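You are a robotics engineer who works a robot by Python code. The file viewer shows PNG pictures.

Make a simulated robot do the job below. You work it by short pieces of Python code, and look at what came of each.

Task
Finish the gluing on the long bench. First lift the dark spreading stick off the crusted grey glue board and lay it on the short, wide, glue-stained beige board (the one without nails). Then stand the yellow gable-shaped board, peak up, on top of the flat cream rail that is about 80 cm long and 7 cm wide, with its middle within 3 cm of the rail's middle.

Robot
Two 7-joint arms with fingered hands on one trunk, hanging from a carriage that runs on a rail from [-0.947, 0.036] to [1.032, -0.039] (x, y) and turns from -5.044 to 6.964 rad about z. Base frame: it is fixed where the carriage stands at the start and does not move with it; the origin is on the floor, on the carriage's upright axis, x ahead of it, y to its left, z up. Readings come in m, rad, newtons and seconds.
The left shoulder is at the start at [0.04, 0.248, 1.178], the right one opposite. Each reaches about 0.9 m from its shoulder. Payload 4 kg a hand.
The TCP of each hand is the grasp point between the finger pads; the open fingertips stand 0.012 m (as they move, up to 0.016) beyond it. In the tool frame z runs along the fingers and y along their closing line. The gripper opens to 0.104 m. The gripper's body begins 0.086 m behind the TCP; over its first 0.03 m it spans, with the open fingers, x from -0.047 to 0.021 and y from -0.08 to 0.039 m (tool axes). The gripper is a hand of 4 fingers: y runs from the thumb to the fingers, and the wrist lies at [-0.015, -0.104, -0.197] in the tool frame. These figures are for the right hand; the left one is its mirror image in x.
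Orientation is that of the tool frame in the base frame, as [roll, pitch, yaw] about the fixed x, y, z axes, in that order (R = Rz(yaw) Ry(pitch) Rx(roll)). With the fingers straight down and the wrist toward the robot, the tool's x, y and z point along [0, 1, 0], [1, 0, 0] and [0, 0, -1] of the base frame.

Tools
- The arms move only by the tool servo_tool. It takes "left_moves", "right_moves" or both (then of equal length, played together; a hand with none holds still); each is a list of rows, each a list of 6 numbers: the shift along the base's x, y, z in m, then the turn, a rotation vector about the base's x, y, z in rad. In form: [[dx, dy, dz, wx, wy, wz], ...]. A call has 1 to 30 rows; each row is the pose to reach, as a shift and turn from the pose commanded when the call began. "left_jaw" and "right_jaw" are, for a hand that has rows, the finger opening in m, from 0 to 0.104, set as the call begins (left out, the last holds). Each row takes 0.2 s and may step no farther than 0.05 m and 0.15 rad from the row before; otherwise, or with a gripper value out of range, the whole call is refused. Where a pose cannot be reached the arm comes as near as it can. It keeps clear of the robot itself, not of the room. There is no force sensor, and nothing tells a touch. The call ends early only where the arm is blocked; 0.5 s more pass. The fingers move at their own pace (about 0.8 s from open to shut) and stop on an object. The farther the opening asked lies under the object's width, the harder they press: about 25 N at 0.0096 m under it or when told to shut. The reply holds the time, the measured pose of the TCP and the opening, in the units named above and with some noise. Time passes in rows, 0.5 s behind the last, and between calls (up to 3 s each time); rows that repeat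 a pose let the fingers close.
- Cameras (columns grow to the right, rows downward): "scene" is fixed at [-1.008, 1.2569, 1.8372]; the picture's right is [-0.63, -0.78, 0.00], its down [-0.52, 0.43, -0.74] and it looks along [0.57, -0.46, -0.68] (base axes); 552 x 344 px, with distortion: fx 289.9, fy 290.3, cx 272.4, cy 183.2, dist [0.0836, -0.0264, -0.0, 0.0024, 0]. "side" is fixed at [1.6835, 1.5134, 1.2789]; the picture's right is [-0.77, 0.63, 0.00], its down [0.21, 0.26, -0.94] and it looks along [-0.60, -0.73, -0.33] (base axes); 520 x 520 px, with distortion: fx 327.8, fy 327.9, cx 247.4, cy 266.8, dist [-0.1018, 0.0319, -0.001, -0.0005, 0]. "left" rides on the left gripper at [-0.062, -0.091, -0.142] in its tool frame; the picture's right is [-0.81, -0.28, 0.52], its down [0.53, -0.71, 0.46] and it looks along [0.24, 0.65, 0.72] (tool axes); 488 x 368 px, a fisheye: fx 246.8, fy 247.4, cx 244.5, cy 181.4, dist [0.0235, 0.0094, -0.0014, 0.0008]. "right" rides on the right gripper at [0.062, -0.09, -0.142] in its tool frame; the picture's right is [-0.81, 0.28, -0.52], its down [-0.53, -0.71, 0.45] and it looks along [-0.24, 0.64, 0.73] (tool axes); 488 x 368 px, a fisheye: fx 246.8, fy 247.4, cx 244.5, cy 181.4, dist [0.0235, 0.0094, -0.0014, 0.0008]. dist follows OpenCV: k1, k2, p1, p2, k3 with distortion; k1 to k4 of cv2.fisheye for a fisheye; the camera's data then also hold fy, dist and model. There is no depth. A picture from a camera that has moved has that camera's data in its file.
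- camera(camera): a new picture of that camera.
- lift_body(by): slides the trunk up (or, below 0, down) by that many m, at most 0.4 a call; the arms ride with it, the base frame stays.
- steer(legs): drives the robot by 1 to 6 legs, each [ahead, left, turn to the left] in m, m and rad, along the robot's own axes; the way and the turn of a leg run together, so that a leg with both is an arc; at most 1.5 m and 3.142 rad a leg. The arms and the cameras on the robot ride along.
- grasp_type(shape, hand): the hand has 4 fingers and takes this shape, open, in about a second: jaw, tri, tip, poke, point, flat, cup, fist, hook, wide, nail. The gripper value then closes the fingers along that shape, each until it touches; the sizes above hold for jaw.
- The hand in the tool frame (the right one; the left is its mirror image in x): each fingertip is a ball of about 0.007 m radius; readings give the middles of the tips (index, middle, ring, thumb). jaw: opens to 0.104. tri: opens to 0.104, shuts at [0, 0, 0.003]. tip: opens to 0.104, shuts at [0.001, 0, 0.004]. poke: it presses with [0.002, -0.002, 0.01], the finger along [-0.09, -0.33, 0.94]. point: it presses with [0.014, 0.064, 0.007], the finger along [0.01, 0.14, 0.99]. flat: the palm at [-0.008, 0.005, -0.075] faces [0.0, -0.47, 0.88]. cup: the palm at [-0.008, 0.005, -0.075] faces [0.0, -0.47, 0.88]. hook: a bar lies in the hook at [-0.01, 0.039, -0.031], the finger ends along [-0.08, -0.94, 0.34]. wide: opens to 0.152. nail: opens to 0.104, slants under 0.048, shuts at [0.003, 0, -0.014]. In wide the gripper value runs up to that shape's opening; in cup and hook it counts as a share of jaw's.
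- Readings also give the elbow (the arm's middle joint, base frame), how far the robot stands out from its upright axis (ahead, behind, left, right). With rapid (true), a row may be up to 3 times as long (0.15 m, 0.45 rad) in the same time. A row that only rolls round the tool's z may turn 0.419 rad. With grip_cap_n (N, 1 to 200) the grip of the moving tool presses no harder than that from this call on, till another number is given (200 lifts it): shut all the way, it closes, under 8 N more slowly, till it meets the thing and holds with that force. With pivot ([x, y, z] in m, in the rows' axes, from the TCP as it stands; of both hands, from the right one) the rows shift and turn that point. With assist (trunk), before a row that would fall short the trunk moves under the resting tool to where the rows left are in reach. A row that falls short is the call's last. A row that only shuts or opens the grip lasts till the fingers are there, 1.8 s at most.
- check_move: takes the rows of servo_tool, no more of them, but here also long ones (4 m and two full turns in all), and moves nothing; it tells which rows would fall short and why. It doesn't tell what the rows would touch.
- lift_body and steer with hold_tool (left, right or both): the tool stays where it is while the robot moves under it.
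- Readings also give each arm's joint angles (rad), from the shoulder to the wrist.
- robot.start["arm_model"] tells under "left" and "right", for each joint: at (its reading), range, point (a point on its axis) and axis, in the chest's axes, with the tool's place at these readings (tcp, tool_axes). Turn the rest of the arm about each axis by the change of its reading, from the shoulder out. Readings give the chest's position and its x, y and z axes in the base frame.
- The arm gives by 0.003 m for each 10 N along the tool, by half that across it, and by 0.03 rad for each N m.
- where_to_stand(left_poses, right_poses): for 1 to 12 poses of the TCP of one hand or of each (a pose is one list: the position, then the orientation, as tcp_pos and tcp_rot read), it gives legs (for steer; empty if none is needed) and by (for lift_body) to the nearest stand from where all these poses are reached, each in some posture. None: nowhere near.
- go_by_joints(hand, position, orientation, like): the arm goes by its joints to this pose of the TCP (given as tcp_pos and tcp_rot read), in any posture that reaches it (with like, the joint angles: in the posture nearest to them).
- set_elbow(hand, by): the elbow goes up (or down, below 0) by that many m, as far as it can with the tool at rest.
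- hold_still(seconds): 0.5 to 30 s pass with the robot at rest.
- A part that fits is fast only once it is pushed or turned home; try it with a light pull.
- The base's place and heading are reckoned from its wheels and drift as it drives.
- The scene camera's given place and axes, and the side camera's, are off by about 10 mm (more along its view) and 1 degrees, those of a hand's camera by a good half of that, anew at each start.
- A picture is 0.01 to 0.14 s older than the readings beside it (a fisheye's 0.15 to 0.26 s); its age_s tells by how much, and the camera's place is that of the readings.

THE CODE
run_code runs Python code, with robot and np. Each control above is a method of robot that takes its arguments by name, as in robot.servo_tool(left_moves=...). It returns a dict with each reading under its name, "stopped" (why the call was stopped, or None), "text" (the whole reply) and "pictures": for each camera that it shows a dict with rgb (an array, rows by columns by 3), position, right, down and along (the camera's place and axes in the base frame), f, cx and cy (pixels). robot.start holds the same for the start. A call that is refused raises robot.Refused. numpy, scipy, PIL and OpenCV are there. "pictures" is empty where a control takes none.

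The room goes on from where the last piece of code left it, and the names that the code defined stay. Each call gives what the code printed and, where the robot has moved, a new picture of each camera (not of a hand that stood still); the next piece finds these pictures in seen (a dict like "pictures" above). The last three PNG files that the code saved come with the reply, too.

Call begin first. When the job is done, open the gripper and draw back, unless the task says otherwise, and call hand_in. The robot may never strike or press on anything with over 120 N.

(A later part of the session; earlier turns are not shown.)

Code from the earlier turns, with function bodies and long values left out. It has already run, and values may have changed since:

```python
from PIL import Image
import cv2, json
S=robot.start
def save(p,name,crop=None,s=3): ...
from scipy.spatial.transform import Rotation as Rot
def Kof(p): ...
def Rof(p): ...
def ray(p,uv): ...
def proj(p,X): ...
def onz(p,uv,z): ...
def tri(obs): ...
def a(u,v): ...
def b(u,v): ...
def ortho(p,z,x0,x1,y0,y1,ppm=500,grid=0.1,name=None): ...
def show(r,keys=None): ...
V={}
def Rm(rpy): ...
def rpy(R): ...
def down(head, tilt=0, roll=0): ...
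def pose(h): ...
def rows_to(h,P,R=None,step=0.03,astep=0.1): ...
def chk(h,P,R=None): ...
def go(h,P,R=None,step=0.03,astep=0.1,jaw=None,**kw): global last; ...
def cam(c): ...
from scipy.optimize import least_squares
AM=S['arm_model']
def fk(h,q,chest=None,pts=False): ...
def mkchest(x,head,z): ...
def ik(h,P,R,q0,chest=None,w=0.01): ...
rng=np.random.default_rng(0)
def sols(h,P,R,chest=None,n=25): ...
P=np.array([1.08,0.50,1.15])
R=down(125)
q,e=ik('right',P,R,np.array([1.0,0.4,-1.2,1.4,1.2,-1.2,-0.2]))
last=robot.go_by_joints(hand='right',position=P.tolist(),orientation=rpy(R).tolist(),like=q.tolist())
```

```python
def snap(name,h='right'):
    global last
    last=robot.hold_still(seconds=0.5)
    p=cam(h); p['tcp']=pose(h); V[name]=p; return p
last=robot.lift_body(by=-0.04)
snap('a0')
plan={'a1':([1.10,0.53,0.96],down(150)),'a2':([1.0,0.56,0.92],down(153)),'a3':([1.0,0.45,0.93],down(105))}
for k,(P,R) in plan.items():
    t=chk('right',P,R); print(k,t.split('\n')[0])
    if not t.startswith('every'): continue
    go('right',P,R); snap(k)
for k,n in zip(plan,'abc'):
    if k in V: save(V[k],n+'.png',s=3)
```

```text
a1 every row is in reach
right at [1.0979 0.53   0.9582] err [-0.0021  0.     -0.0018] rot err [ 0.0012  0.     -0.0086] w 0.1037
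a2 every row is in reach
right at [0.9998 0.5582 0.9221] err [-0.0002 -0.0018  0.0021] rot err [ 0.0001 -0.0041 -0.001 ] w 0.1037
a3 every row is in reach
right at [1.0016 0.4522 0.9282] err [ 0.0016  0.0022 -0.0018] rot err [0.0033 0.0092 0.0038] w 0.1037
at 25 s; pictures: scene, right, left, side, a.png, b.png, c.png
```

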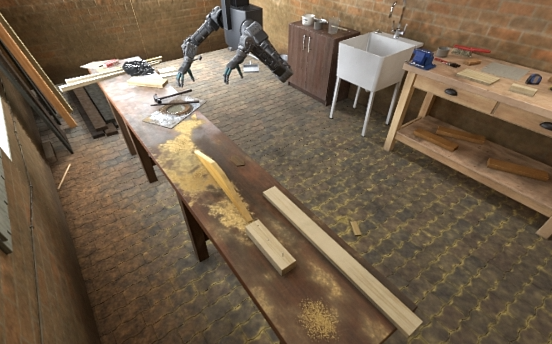

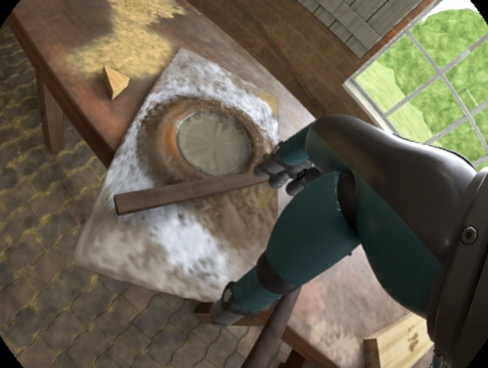

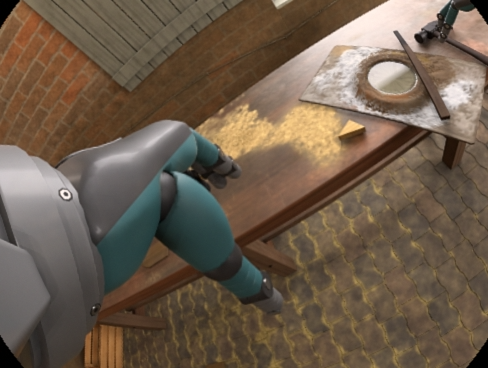

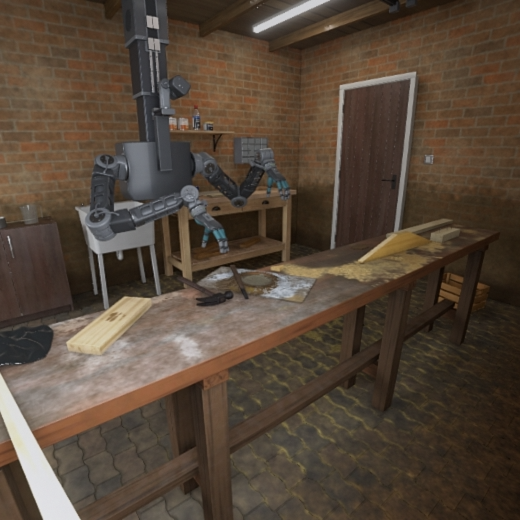

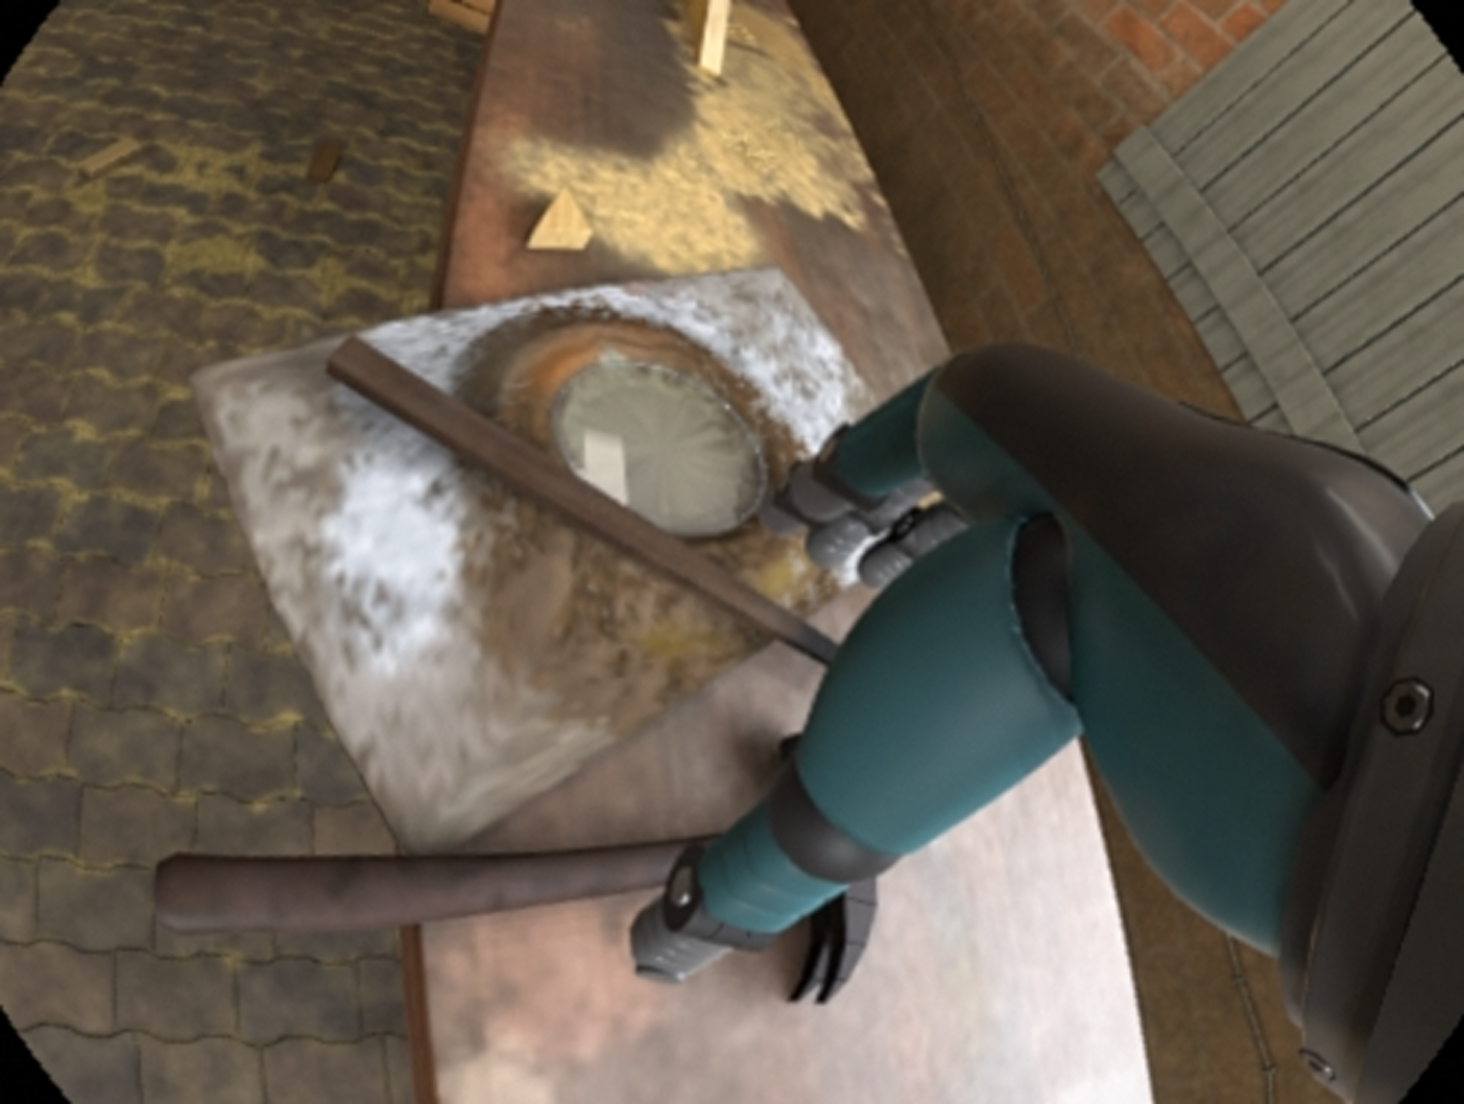

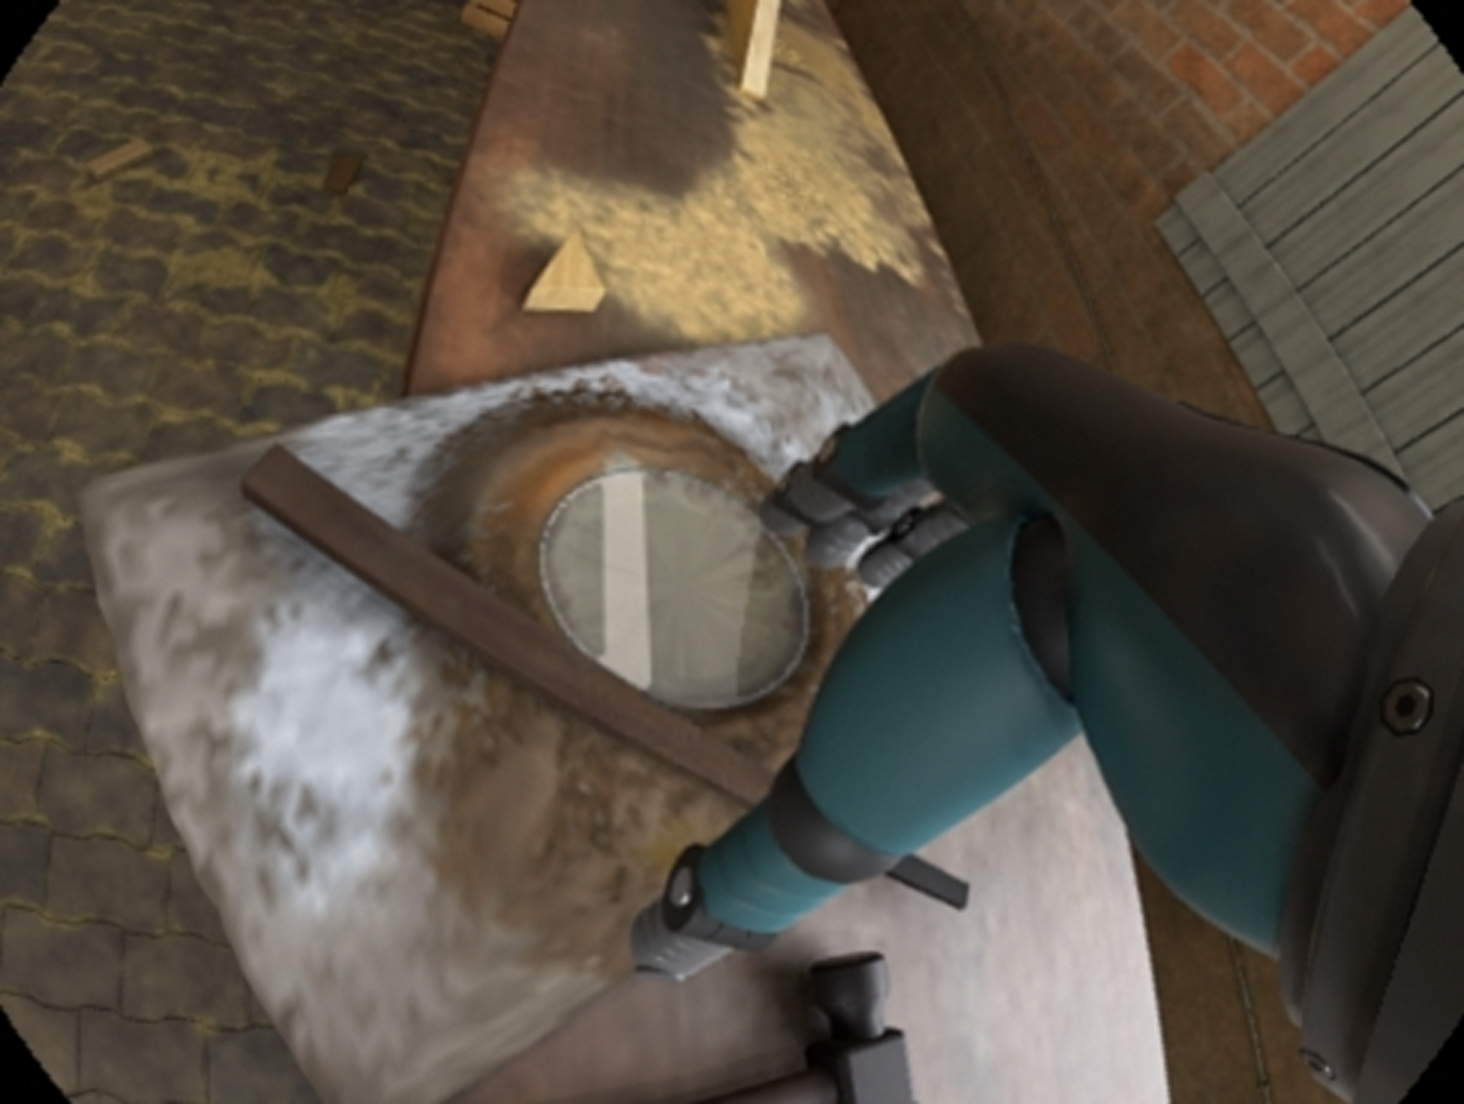

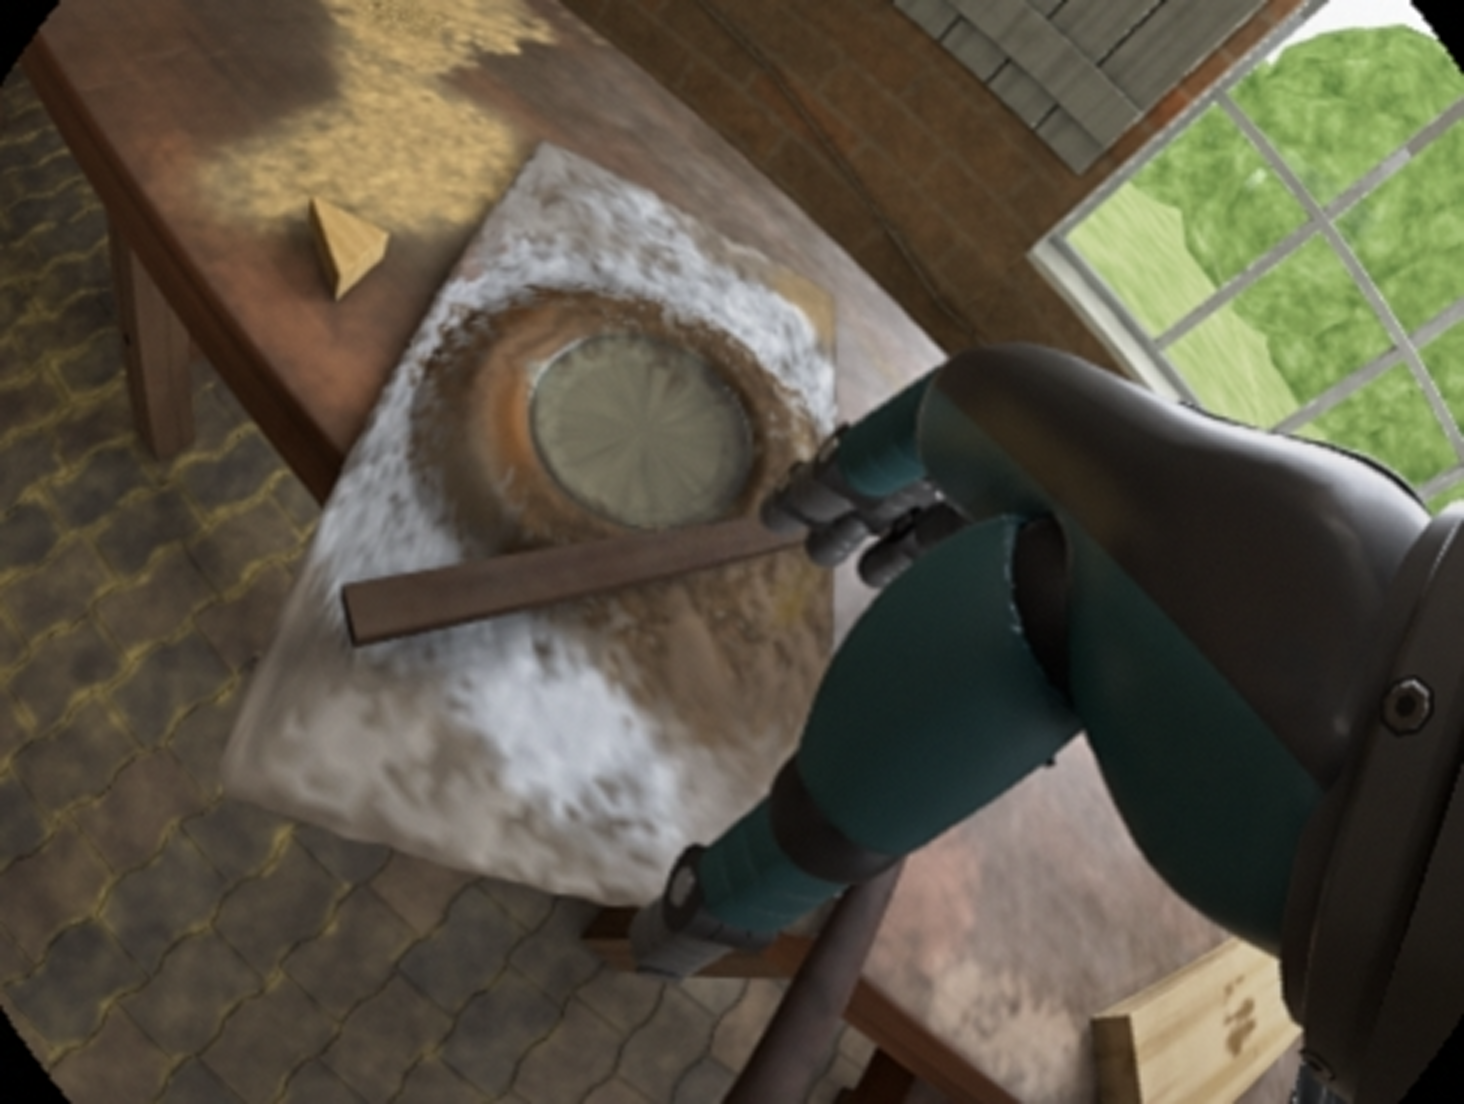

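```python
V['L1']=cam('left'); V['L1']['tcp']=pose('left')
plan={'b0':([1.15,0.50,1.0],down(110)),'b1':([1.42,0.50,1.0],down(110)),'b2':([1.49,0.55,0.97],down(136)),'b3':([1.33,0.52,1.0],down(60))}
for k,(P,R) in plan.items():
    t=chk('right',P,R); print(k,t.split('\n')[0])
    if not t.startswith('every'): continue
    go('right',P,R); snap(k); print(last['right_joint angles'],last['right_elbow'])
for k,n in zip(['b1','b2','b3'],'abc'):
    if k in V: save(V[k],n+'.png',s=3)
```

```text
b0 every row is in reach
right at [1.1472 0.5016 1.0016] err [-0.0028  0.0016  0.0016] rot err [-0.0005 -0.0034 -0.0025] w 0.1037
[0.904, 0.731, -0.904, 1.979, 0.812, -1.375, 0.599] [1.4572, 0.1967, 1.0923]
b1 every row is in reach
right at [1.4235 0.5002 1.0001] err [0.0035 0.0002 0.0001] rot err [-0.0022  0.0013  0.0045] w 0.1037
[0.675, 1.276, -0.634, 1.777, 1.372, -1.033, -0.026] [1.557, 0.0672, 1.1673]
b2 every row is in reach
right at [1.4882 0.5479 0.9707] err [-0.0018 -0.0021  0.0007] rot err [-0.0004  0.0068 -0.0003] w 0.1037
[0.876, 1.012, -0.658, 1.176, 1.639, -1.285, -0.913] [1.5239, 0.1416, 1.1371]
b3 every row is in reach
right at [1.3303 0.5194 1.    ] err [ 0.0003 -0.0006  0.    ] rot err [-0.      0.0012  0.002 ] w 0.1037
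[0.859, 0.934, -0.817, 1.937, 0.625, -1.613, 1.178] [1.505, 0.1526, 1.1116]
at 36 s; pictures: scene, right, side, a.png, b.png, c.png
```

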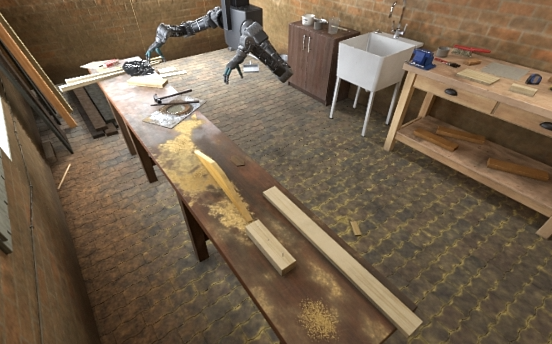

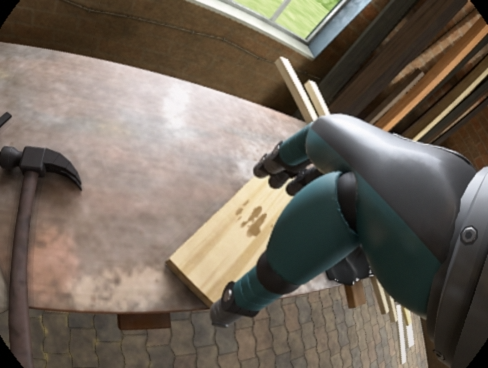

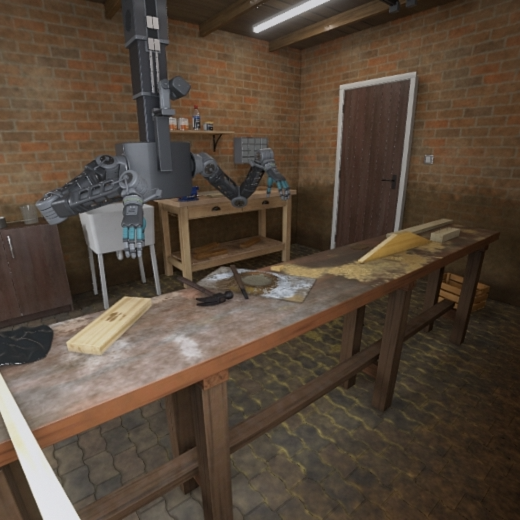

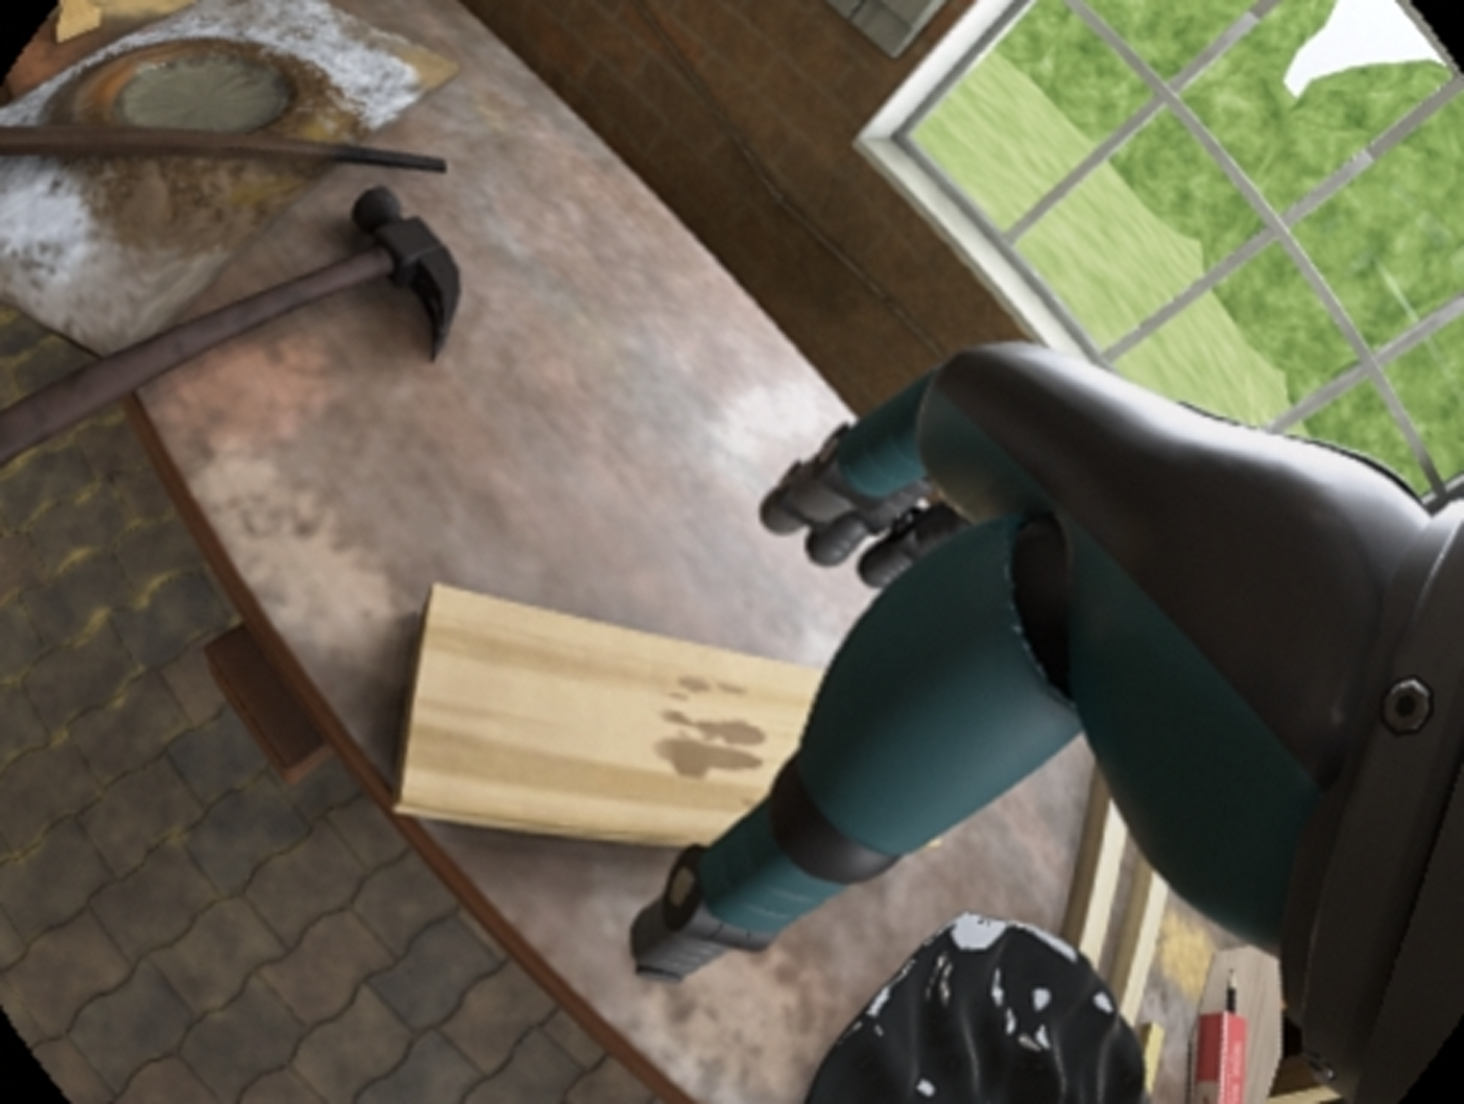

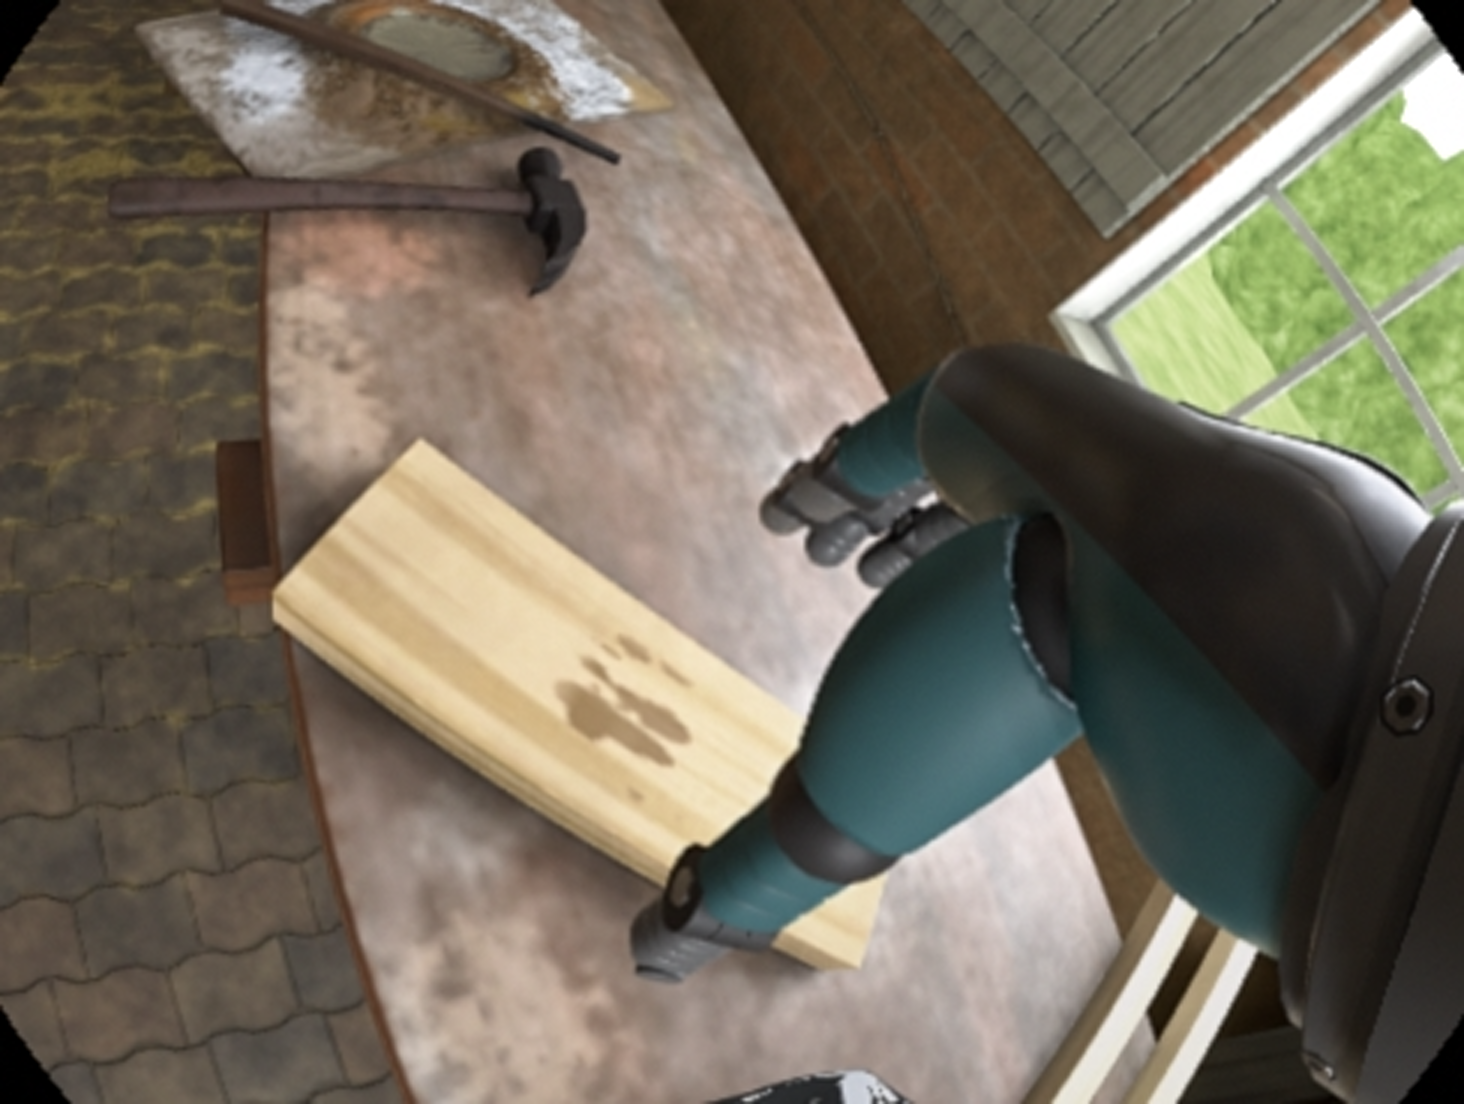

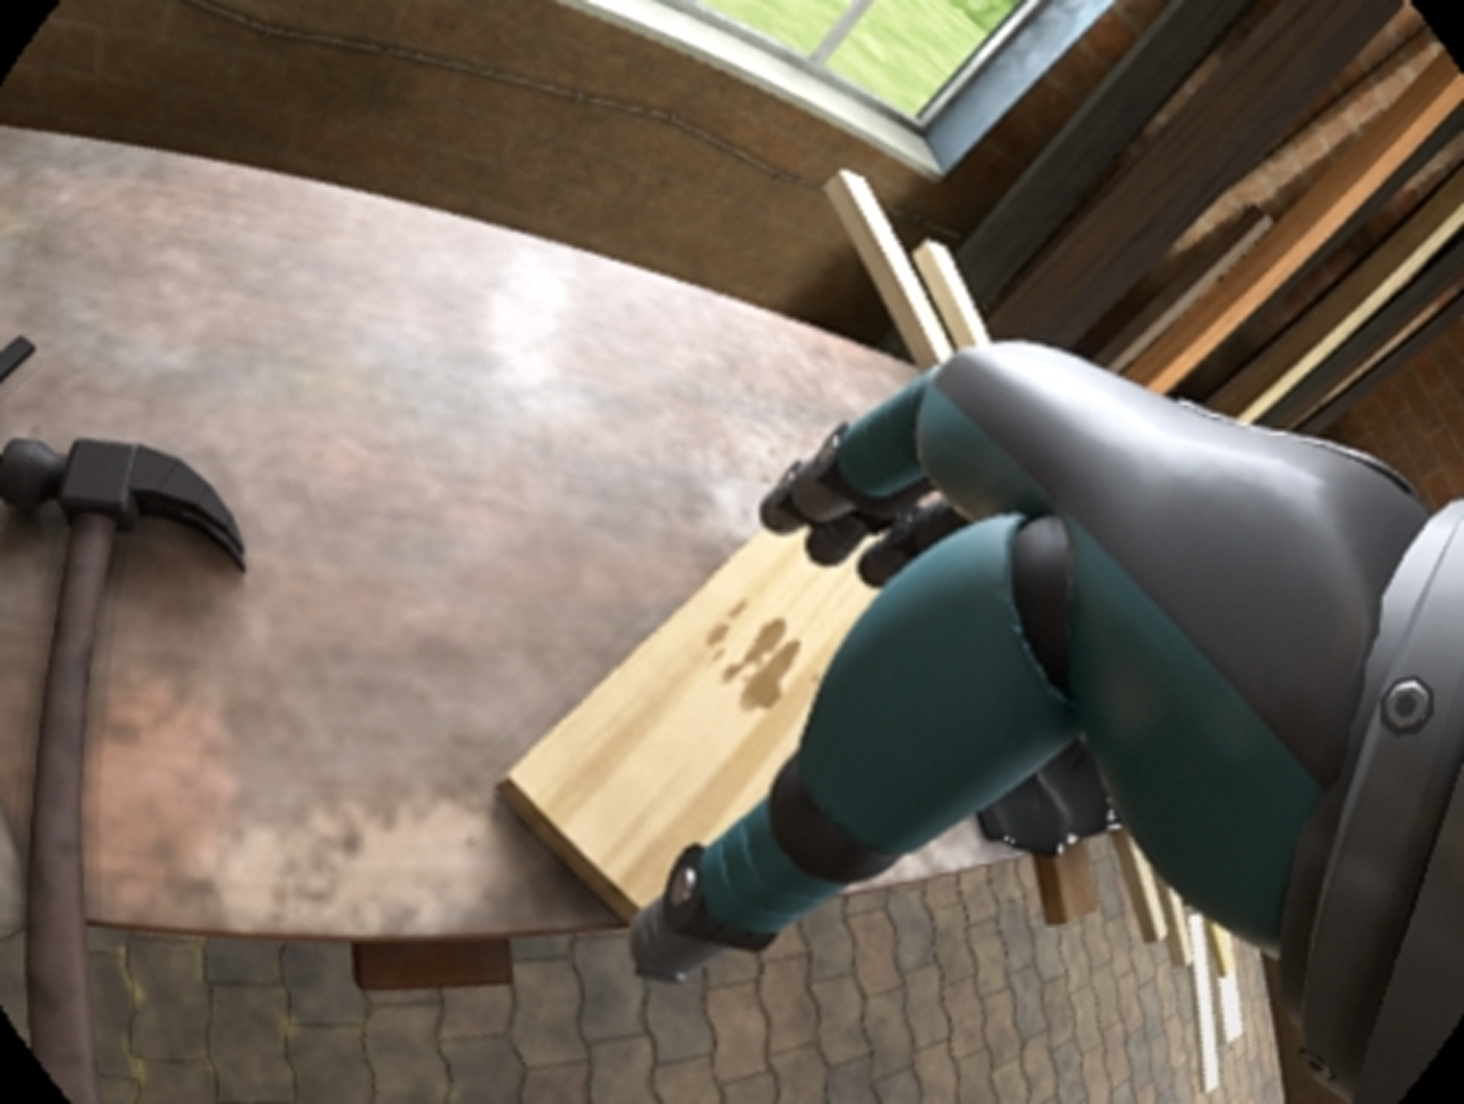

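```python
handpoly=np.array([(740,500),(820,410),(940,335),(1040,330),(1200,385),(1464,470),(1464,1104),(1270,1104),(1260,965),(1130,880),(1075,760),(790,950),(680,995),(615,975),(620,915),(670,835),(760,780),(800,680),(850,600),(790,570)])/3
mR=np.full((368,488),255,np.uint8); cv2.fillPoly(mR,[handpoly.astype(np.int32)],0)
yy,xx=np.mgrid[:368,:488]; mR[np.hypot(xx-244.5,yy-181.4)>272]=0
mL=mR[:,::-1].copy()
def tracks(keys,z,box,ppm,win=14,srch=16,mask=mR,benchmask=None,minc=0.8):
    ims={};ms={}
    for k in keys:
        p=V[k]; g=cv2.cvtColor(ortho(p,z,*box,ppm,grid=0),cv2.COLOR_RGB2GRAY).astype(np.float32)
        g=cv2.GaussianBlur(g,(0,0),1.2); ims[k]=g-cv2.GaussianBlur(g,(0,0),10)
        q=dict(p);q['rgb']=mask; m=ortho(q,z,*box,ppm,grid=0)>200
        # drop coarse areas
        H,W=m.shape; X,Y=np.meshgrid(box[0]+(np.arange(W)+.5)/ppm,box[3]-(np.arange(H)+.5)/ppm)
        hgt=p['position'][2]-z; dist=np.sqrt((X-p['position'][0])**2+(Y-p['position'][1])**2+hgt**2)
        m&=(hgt/dist>0.45)
        if z<0.1:
            t=(p['position'][2]-0.8)/hgt; Yb=p['position'][1]+(Y-p['position'][1])*t
            m&=Yb<0.33
        else: m&=(Y>0.38)&(Y<0.9)
        ms[k]=cv2.erode(m.astype(np.uint8),np.ones((2*win+5,2*win+5)),borderValue=0)
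    out=[]
    for k in keys:
        if not ms[k].any(): continue
        c=cv2.goodFeaturesToTrack(ims[k],40,0.03,18,mask=ms[k],blockSize=11)
        if c is None: continue
        for u,v in c.reshape(-1,2).astype(int):
            T=ims[k][v-win:v+win+1,u-win:u+win+1]; tr={k:(u,v)}
            for j in keys:
                if j==k or not ms[j][v,u]: continue
                a0=win+srch
                if v-a0<0 or u-a0<0: continue
                Sx=ims[j][v-a0:v+a0+1,u-a0:u+a0+1]
                if Sx.shape!=(2*a0+1,2*a0+1): continue
                cc=cv2.matchTemplate(Sx,T,cv2.TM_CCOEFF_NORMED); iy,ix=np.unravel_index(cc.argmax(),cc.shape)
                if cc[iy,ix]<minc or min(ix,iy)==0 or max(ix,iy)==2*srch: continue
                dx=0.5*(cc[iy,ix-1]-cc[iy,ix+1])/(cc[iy,ix-1]-2*cc[iy,ix]+cc[iy,ix+1]);dy=0.5*(cc[iy-1,ix]-cc[iy+1,ix])/(cc[iy-1,ix]-2*cc[iy,ix]+cc[iy+1,ix])
                tr[j]=(u+ix-srch+dx,v+iy-srch+dy)
            if len(tr)>=3:
                out.append({j:proj(V[j],[box[0]+(a+.5)/ppm,box[3]-(b+.5)/ppm,z]) for j,(a,b) in tr.items()})
    return out
keys=['a0','a1','a2','a3','b0','b1','b2','b3']
T1=tracks(keys,0.795,(0.5,1.8,0.3,1.0),800)
T2=tracks(keys,0.0,(-0.2,2.4,-0.6,0.6),200,srch=10)
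print(len(T1),len(T2))
from scipy.sparse import lil_matrix
def corr(p,he,d=np.zeros(6)):
    q=dict(p); R=Rof(p); Rn=Rot.from_rotvec(d[3:]).as_matrix()@R@Rot.from_rotvec(he[3:]).as_matrix()
    q['position']=p['position']+R@he[:3]+d[:3]; q['right'],q['down'],q['along']=Rn.T; return q
def BA(keys,T,he0=None,hesig=(0.005,0.01),extra=None):
    X0=np.array([tri([(V[k],uv) for k,uv in t.items()])[0] for t in T]); nk=len(keys)
    he0=np.zeros(6) if he0 is None else he0
    ob={k:([i for i,t in enumerate(T) if k in t],np.array([t[k] for t in T if k in t])) for k in keys}
    def f(x):
        he=x[:6];D=x[6:6+6*nk].reshape(nk,6);X=x[6+6*nk:].reshape(-1,3); r=[]
        for i,k in enumerate(keys):
            if len(ob[k][0]): r.append(((proj(corr(V[k],he,D[i]),X[ob[k][0]])-ob[k][1])/0.4).ravel())
        r=np.concatenate(r); r=r/np.sqrt(1+(r/2)**2)**0.75
        return np.r_[r,(he-he0)/np.repeat(hesig,3),(D/np.repeat([0.0006,0.0015],3)).ravel()]
    x0=np.r_[he0,np.zeros(6*nk),X0.ravel()]; m=len(f(x0)); Sp=lil_matrix((m,len(x0)),dtype=int); row=0
    for i,k in enumerate(keys):
        for j in ob[k][0]:
            Sp[row:row+2,:6]=1;Sp[row:row+2,6+6*i:12+6*i]=1;Sp[row:row+2,6+6*nk+3*j:9+6*nk+3*j]=1;row+=2
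    for j in range(6+6*nk): Sp[row+j,j]=1
    s=least_squares(f,x0,jac_sparsity=Sp,x_scale='jac',max_nfev=60,tr_options={'atol':1e-10,'btol':1e-10})
    print('med res px',np.median(np.abs(f(x0)[:row]))*.4,'->',np.median(np.abs(s.fun[:row]))*.4)
    return s.x[:6],s.x[6:6+6*nk].reshape(nk,6),s.x[6+6*nk:].reshape(-1,3)
heR,D,X=BA(keys,T1+T2)
print(heR);print(D)
C={k:corr(V[k],heR,D[i]) for i,k in enumerate(keys)}
print('floor z',np.percentile(X[len(T1):,2],[10,50,90]))
Xb=X[:len(T1)]
im=ortho(C['a0'],0.8,0.6,1.4,0.3,0.95,1800)
for x in Xb:
    u=int((x[0]-0.6)*1800);v=int((0.95-x[1])*1800); cv2.circle(im,(u,v),2,(255,0,0),-1); cv2.putText(im,'%d'%round(x[2]*1000),(u+3,v),0,0.4,(255,0,0),1)
Image.fromarray(im).save('a.png')
# finger tips in right camera
p=C['b1'];Pt,Rt=V['b1']['tcp']
for q in (V['b1'],corr(V['b1'],heR)): print((proj(q,Pt+np.array(last['right_fingertips'])@Rt.T)+.5)*3)
```

```text
219 0
med res px 0.41211860695343366 -> 0.08340459660249284
[ 0.0005 -0.004   0.0025 -0.0079 -0.0014  0.0005]
[[ 0.0009 -0.0006 -0.0001 -0.0013 -0.0025 -0.0002]
 [-0.0006  0.      0.0003 -0.      0.0022 -0.0013]
 [-0.0005  0.0001  0.0004 -0.0002  0.0009 -0.0015]
 [-0.0004  0.0002 -0.0006  0.0003 -0.0012 -0.0011]
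 [ 0.0009  0.0001 -0.0001 -0.0002 -0.0001  0.0016]
 [-0.0009  0.0002 -0.0003 -0.0007  0.0008  0.0018]
 [ 0.0006 -0.0001  0.0006  0.0007 -0.0003  0.0003]
 [-0.0001  0.0001 -0.0002  0.0004  0.0005  0.0002]]
Traceback (most recent call last):
  File "code10", line 70, in <module>
    print('floor z',np.percentile(X[len(T1):,2],[10,50,90]))
                    ~~~~~~~~~~~~~^^^^^^^^^^^^^^^^^^^^^^^^^^
IndexError: index -1 is out of bounds for axis 0 with size 0
at 36 s; pictures: none, as the robot has not moved
```

```python
Xb=X[:len(T1)]
im=ortho(C['a0'],0.8,0.6,1.4,0.3,0.95,1800)
for x in Xb:
    u=int((x[0]-0.6)*1800);v=int((0.95-x[1])*1800); cv2.circle(im,(u,v),2,(255,0,0),-1); cv2.putText(im,'%d'%round(x[2]*1000),(u+3,v),0,0.4,(255,0,0),1)
Image.fromarray(im).save('a.png')
p=C['b1'];Pt,Rt=V['b1']['tcp']
for q in (V['b1'],corr(V['b1'],heR)): print((proj(q,Pt+np.array(last['right_fingertips'])@Rt.T)+.5)*3)
def T3(**kw): 
    X,e=tri([(C[k],a(*uv)) for k,uv in kw.items()]); print(X,[list(x) for x in e]); return X
print('near end, left top');s1=T3(a1=(352,336),a2=(277,444),a3=(344,586))
print('near end, right top');s2=T3(a1=(328,366),a2=(243,483),a3=(356,639))
print('far end, left top');s3=T3(a2=(969,884),b1=(445,159),b3=(22,336))
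print('far end, right top');s4=T3(a2=(965,904),b1=(446,167),b3=(36,347))
print('beige');B1=T3(b1=(435,584),b2=(421,438),b3=(510,780),a3=(1130,1016));B2=T3(b1=(399,803),b2=(274,590))
print('beige bottom');T3(b1=(394,811),b2=(274,622));T3(b3=(498,788),a3=(1092,1019))
print(Xb[(Xb[:,0]>1.3)][:,2].round(3))
```

```text
[[769.4329 508.0461]
 [816.1455 538.799 ]
 [865.9214 560.8802]
 [659.4197 906.9773]]
[[769.2078 515.5514]
 [816.5016 546.259 ]
 [866.8184 568.4385]
 [657.7275 923.1931]]
near end, left top
[0.8942 0.4371 0.8319] [[np.float64(0.1), np.float64(-0.1)], [np.float64(-0.3), np.float64(0.3)], [np.float64(-0.1), np.float64(-0.3)]]
near end, right top
[0.9102 0.4283 0.8281] [[np.float64(0.1), np.float64(-0.5)], [np.float64(0.0), np.float64(0.8)], [np.float64(-0.3), np.float64(0.1)]]
far end, left top
[1.0579 0.7326 0.8255] [[np.float64(-0.1), np.float64(0.2)], [np.float64(-0.1), np.float64(0.2)], [np.float64(-0.3), np.float64(-0.3)]]
far end, right top
[1.067  0.7276 0.8252] [[np.float64(-0.1), np.float64(0.6)], [np.float64(-0.0), np.float64(0.5)], [np.float64(-0.9), np.float64(-0.7)]]
beige
[1.3199 0.5323 0.8321] [[np.float64(-0.5), np.float64(0.1)], [np.float64(-0.5), np.float64(0.2)], [np.float64(0.0), np.float64(-1.2)], [np.float64(0.1), np.float64(0.2)]]
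[1.3841 0.4571 0.8323] [[np.float64(0.3), np.float64(-0.6)], [np.float64(-0.6), np.float64(0.4)]]
beige bottom
[1.3848 0.4576 0.802 ] [[np.float64(-0.1), np.float64(0.2)], [np.float64(0.2), np.float64(-0.1)]]
[1.3209 0.5324 0.8054] [[np.float64(-0.2), np.float64(-0.4)], [np.float64(0.0), np.float64(0.4)]]
[0.831 0.832 0.821 0.832 0.804 0.8   0.83  0.831 0.831 0.804 0.829]
at 36 s; pictures: a.png
```

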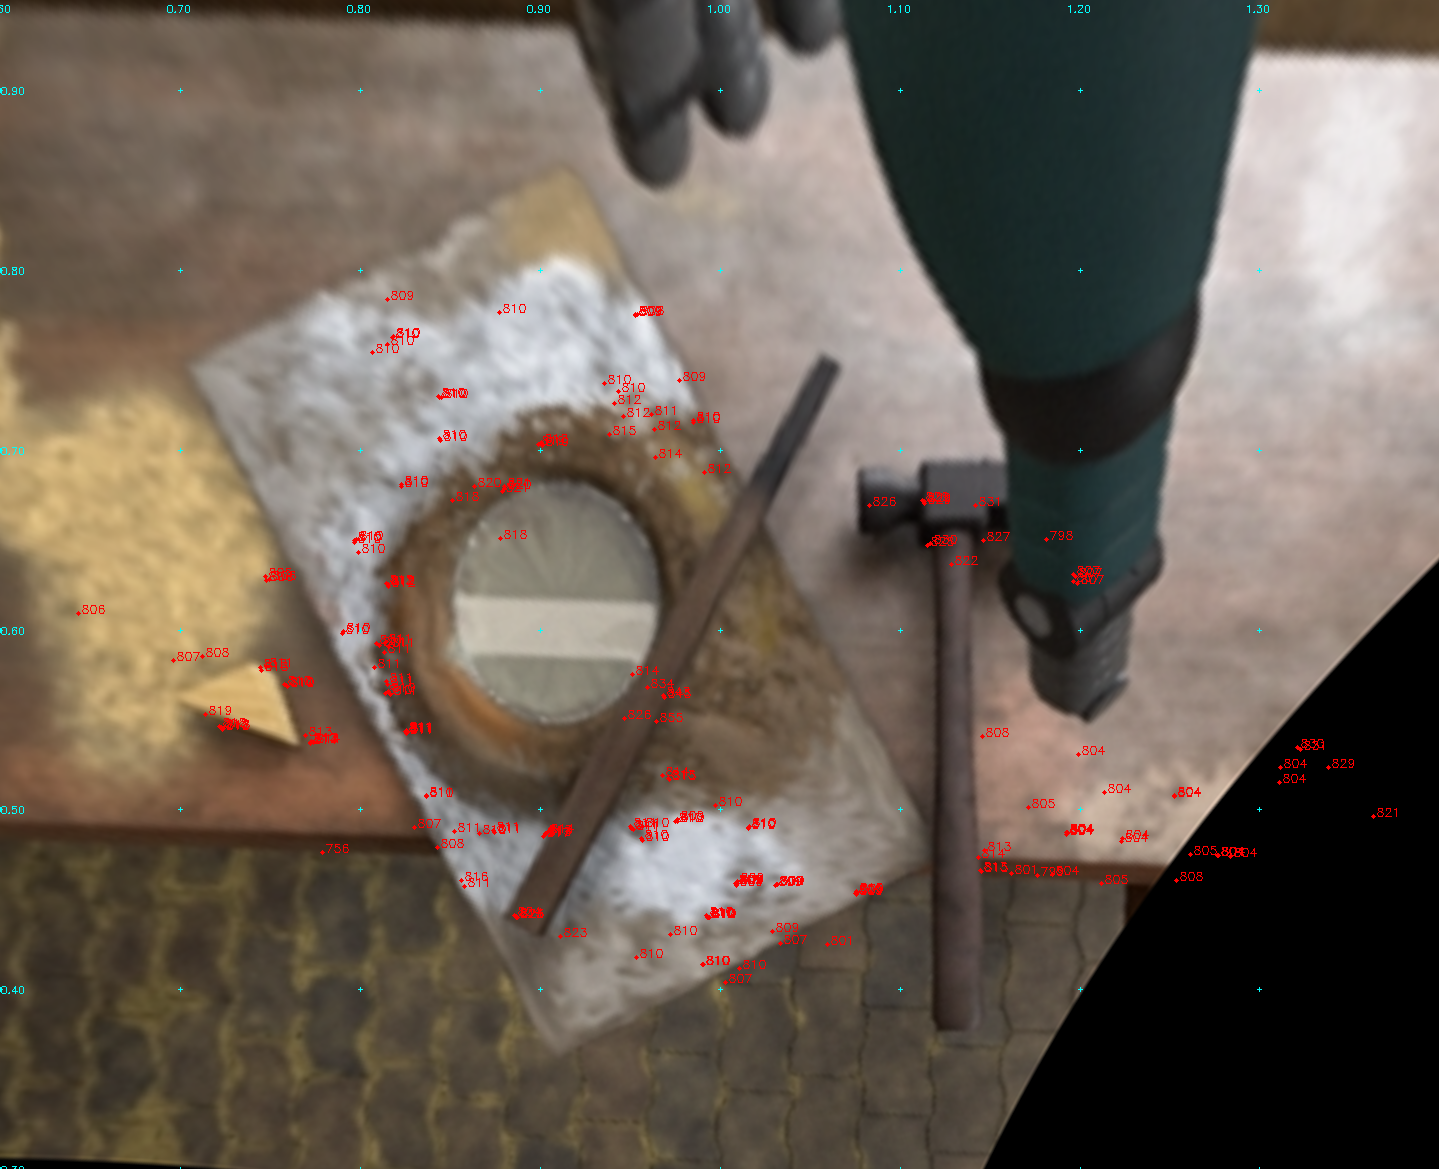

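```python
e0=(s1+s2)/2; e1=(s3+s4)/2; L=np.linalg.norm(e1-e0); u_=(e1-e0); u_[2]=0; u_/=np.linalg.norm(u_); n_=np.array([-u_[1],u_[0],0])
print(e0,e1,L,np.degrees(np.arctan2(u_[1],u_[0])))
def patch(p,O,U,W,ur,wr,ppm,img=None):
    us=np.arange(ur[0],ur[1],1/ppm); ws=np.arange(wr[1],wr[0],-1/ppm)
    A,B=np.meshgrid(us,ws); P=O+A.ravel()[:,None]*U+B.ravel()[:,None]*W
    uv=proj(p,P).astype(np.float32)
    return cv2.remap(np.ascontiguousarray(p['rgb'] if img is None else img),uv[:,0].reshape(A.shape),uv[:,1].reshape(A.shape),cv2.INTER_CUBIC)
ks=['a0','a1','a2','a3','b0']; zs=np.arange(0.80,0.84,0.001); ppm=1000; cost=[]
for z in zs:
    O=np.array([e0[0],e0[1],z]); G=[];M=[]
    for k in ks:
        g=patch(C[k],O,u_,n_,(-0.03,0.37),(-0.07,0.09),ppm).astype(np.float32)
        g=cv2.GaussianBlur(g,(0,0),1.0); g=np.log(g+10); g-=cv2.GaussianBlur(g,(0,0),4)
        G.append(g);M.append(patch(C[k],O,u_,n_,(-0.03,0.37),(-0.07,0.09),ppm,mR)[...,None]/255.)
    G=np.array(G);M=np.array(M);mu=(G*M).sum(0)/(M.sum(0)+1e-6)
    cost.append(cv2.GaussianBlur(((np.abs(G-mu)*M).sum(0)/(M.sum(0)+1e-6)).sum(2),(0,0),3))
Z=zs[np.argmin(cost,0)]
im=patch(C['a0'],np.array([e0[0],e0[1],0.822]),u_,n_,(-0.03,0.37),(-0.07,0.09),4000)
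for i in range(5,Z.shape[0],10):
    for j in range(0,Z.shape[1],10):
        cv2.putText(im,'%d'%round((Z[i,j]-0.8)*1000),(j*4-8,i*4+4),0,0.42,(0,255,255),1)
for s in np.arange(0,0.35,0.05): cv2.putText(im,'%.2f'%s,(int((s+.03)*4000)-15,10),0,0.4,(255,0,0),1)
Image.fromarray(im).save('a.png')
out=[]
for k in ['a1','a2','a3','b1','b2','b0']:
    out.append(patch(C[k],(e0+e1)/2,(e1-e0)/L,n_,(-0.19,0.19),(-0.025,0.025),4000))
Image.fromarray(np.vstack(out)).save('b.png')
for k in ['a1','a2','a3','b1','b2','b0']:
    d=C[k]['position']-(e0+e1)/2; print(k,d@n_,d[2])
```

```text
[0.9022 0.4327 0.83  ] [1.0624 0.7301 0.8253] 0.33784626884703134 61.68952056564042
a1 -0.20980171632321984 0.27283041274954656
a2 -0.11396237686665868 0.23546041925377648
a3 -0.0920915978723498 0.24217176170383137
b1 -0.44957268284569063 0.31455966732131413
b2 -0.5276368764845584 0.28410822676948555
b0 -0.2048329368483274 0.3150383634340116
at 36 s; pictures: a.png, b.png
```

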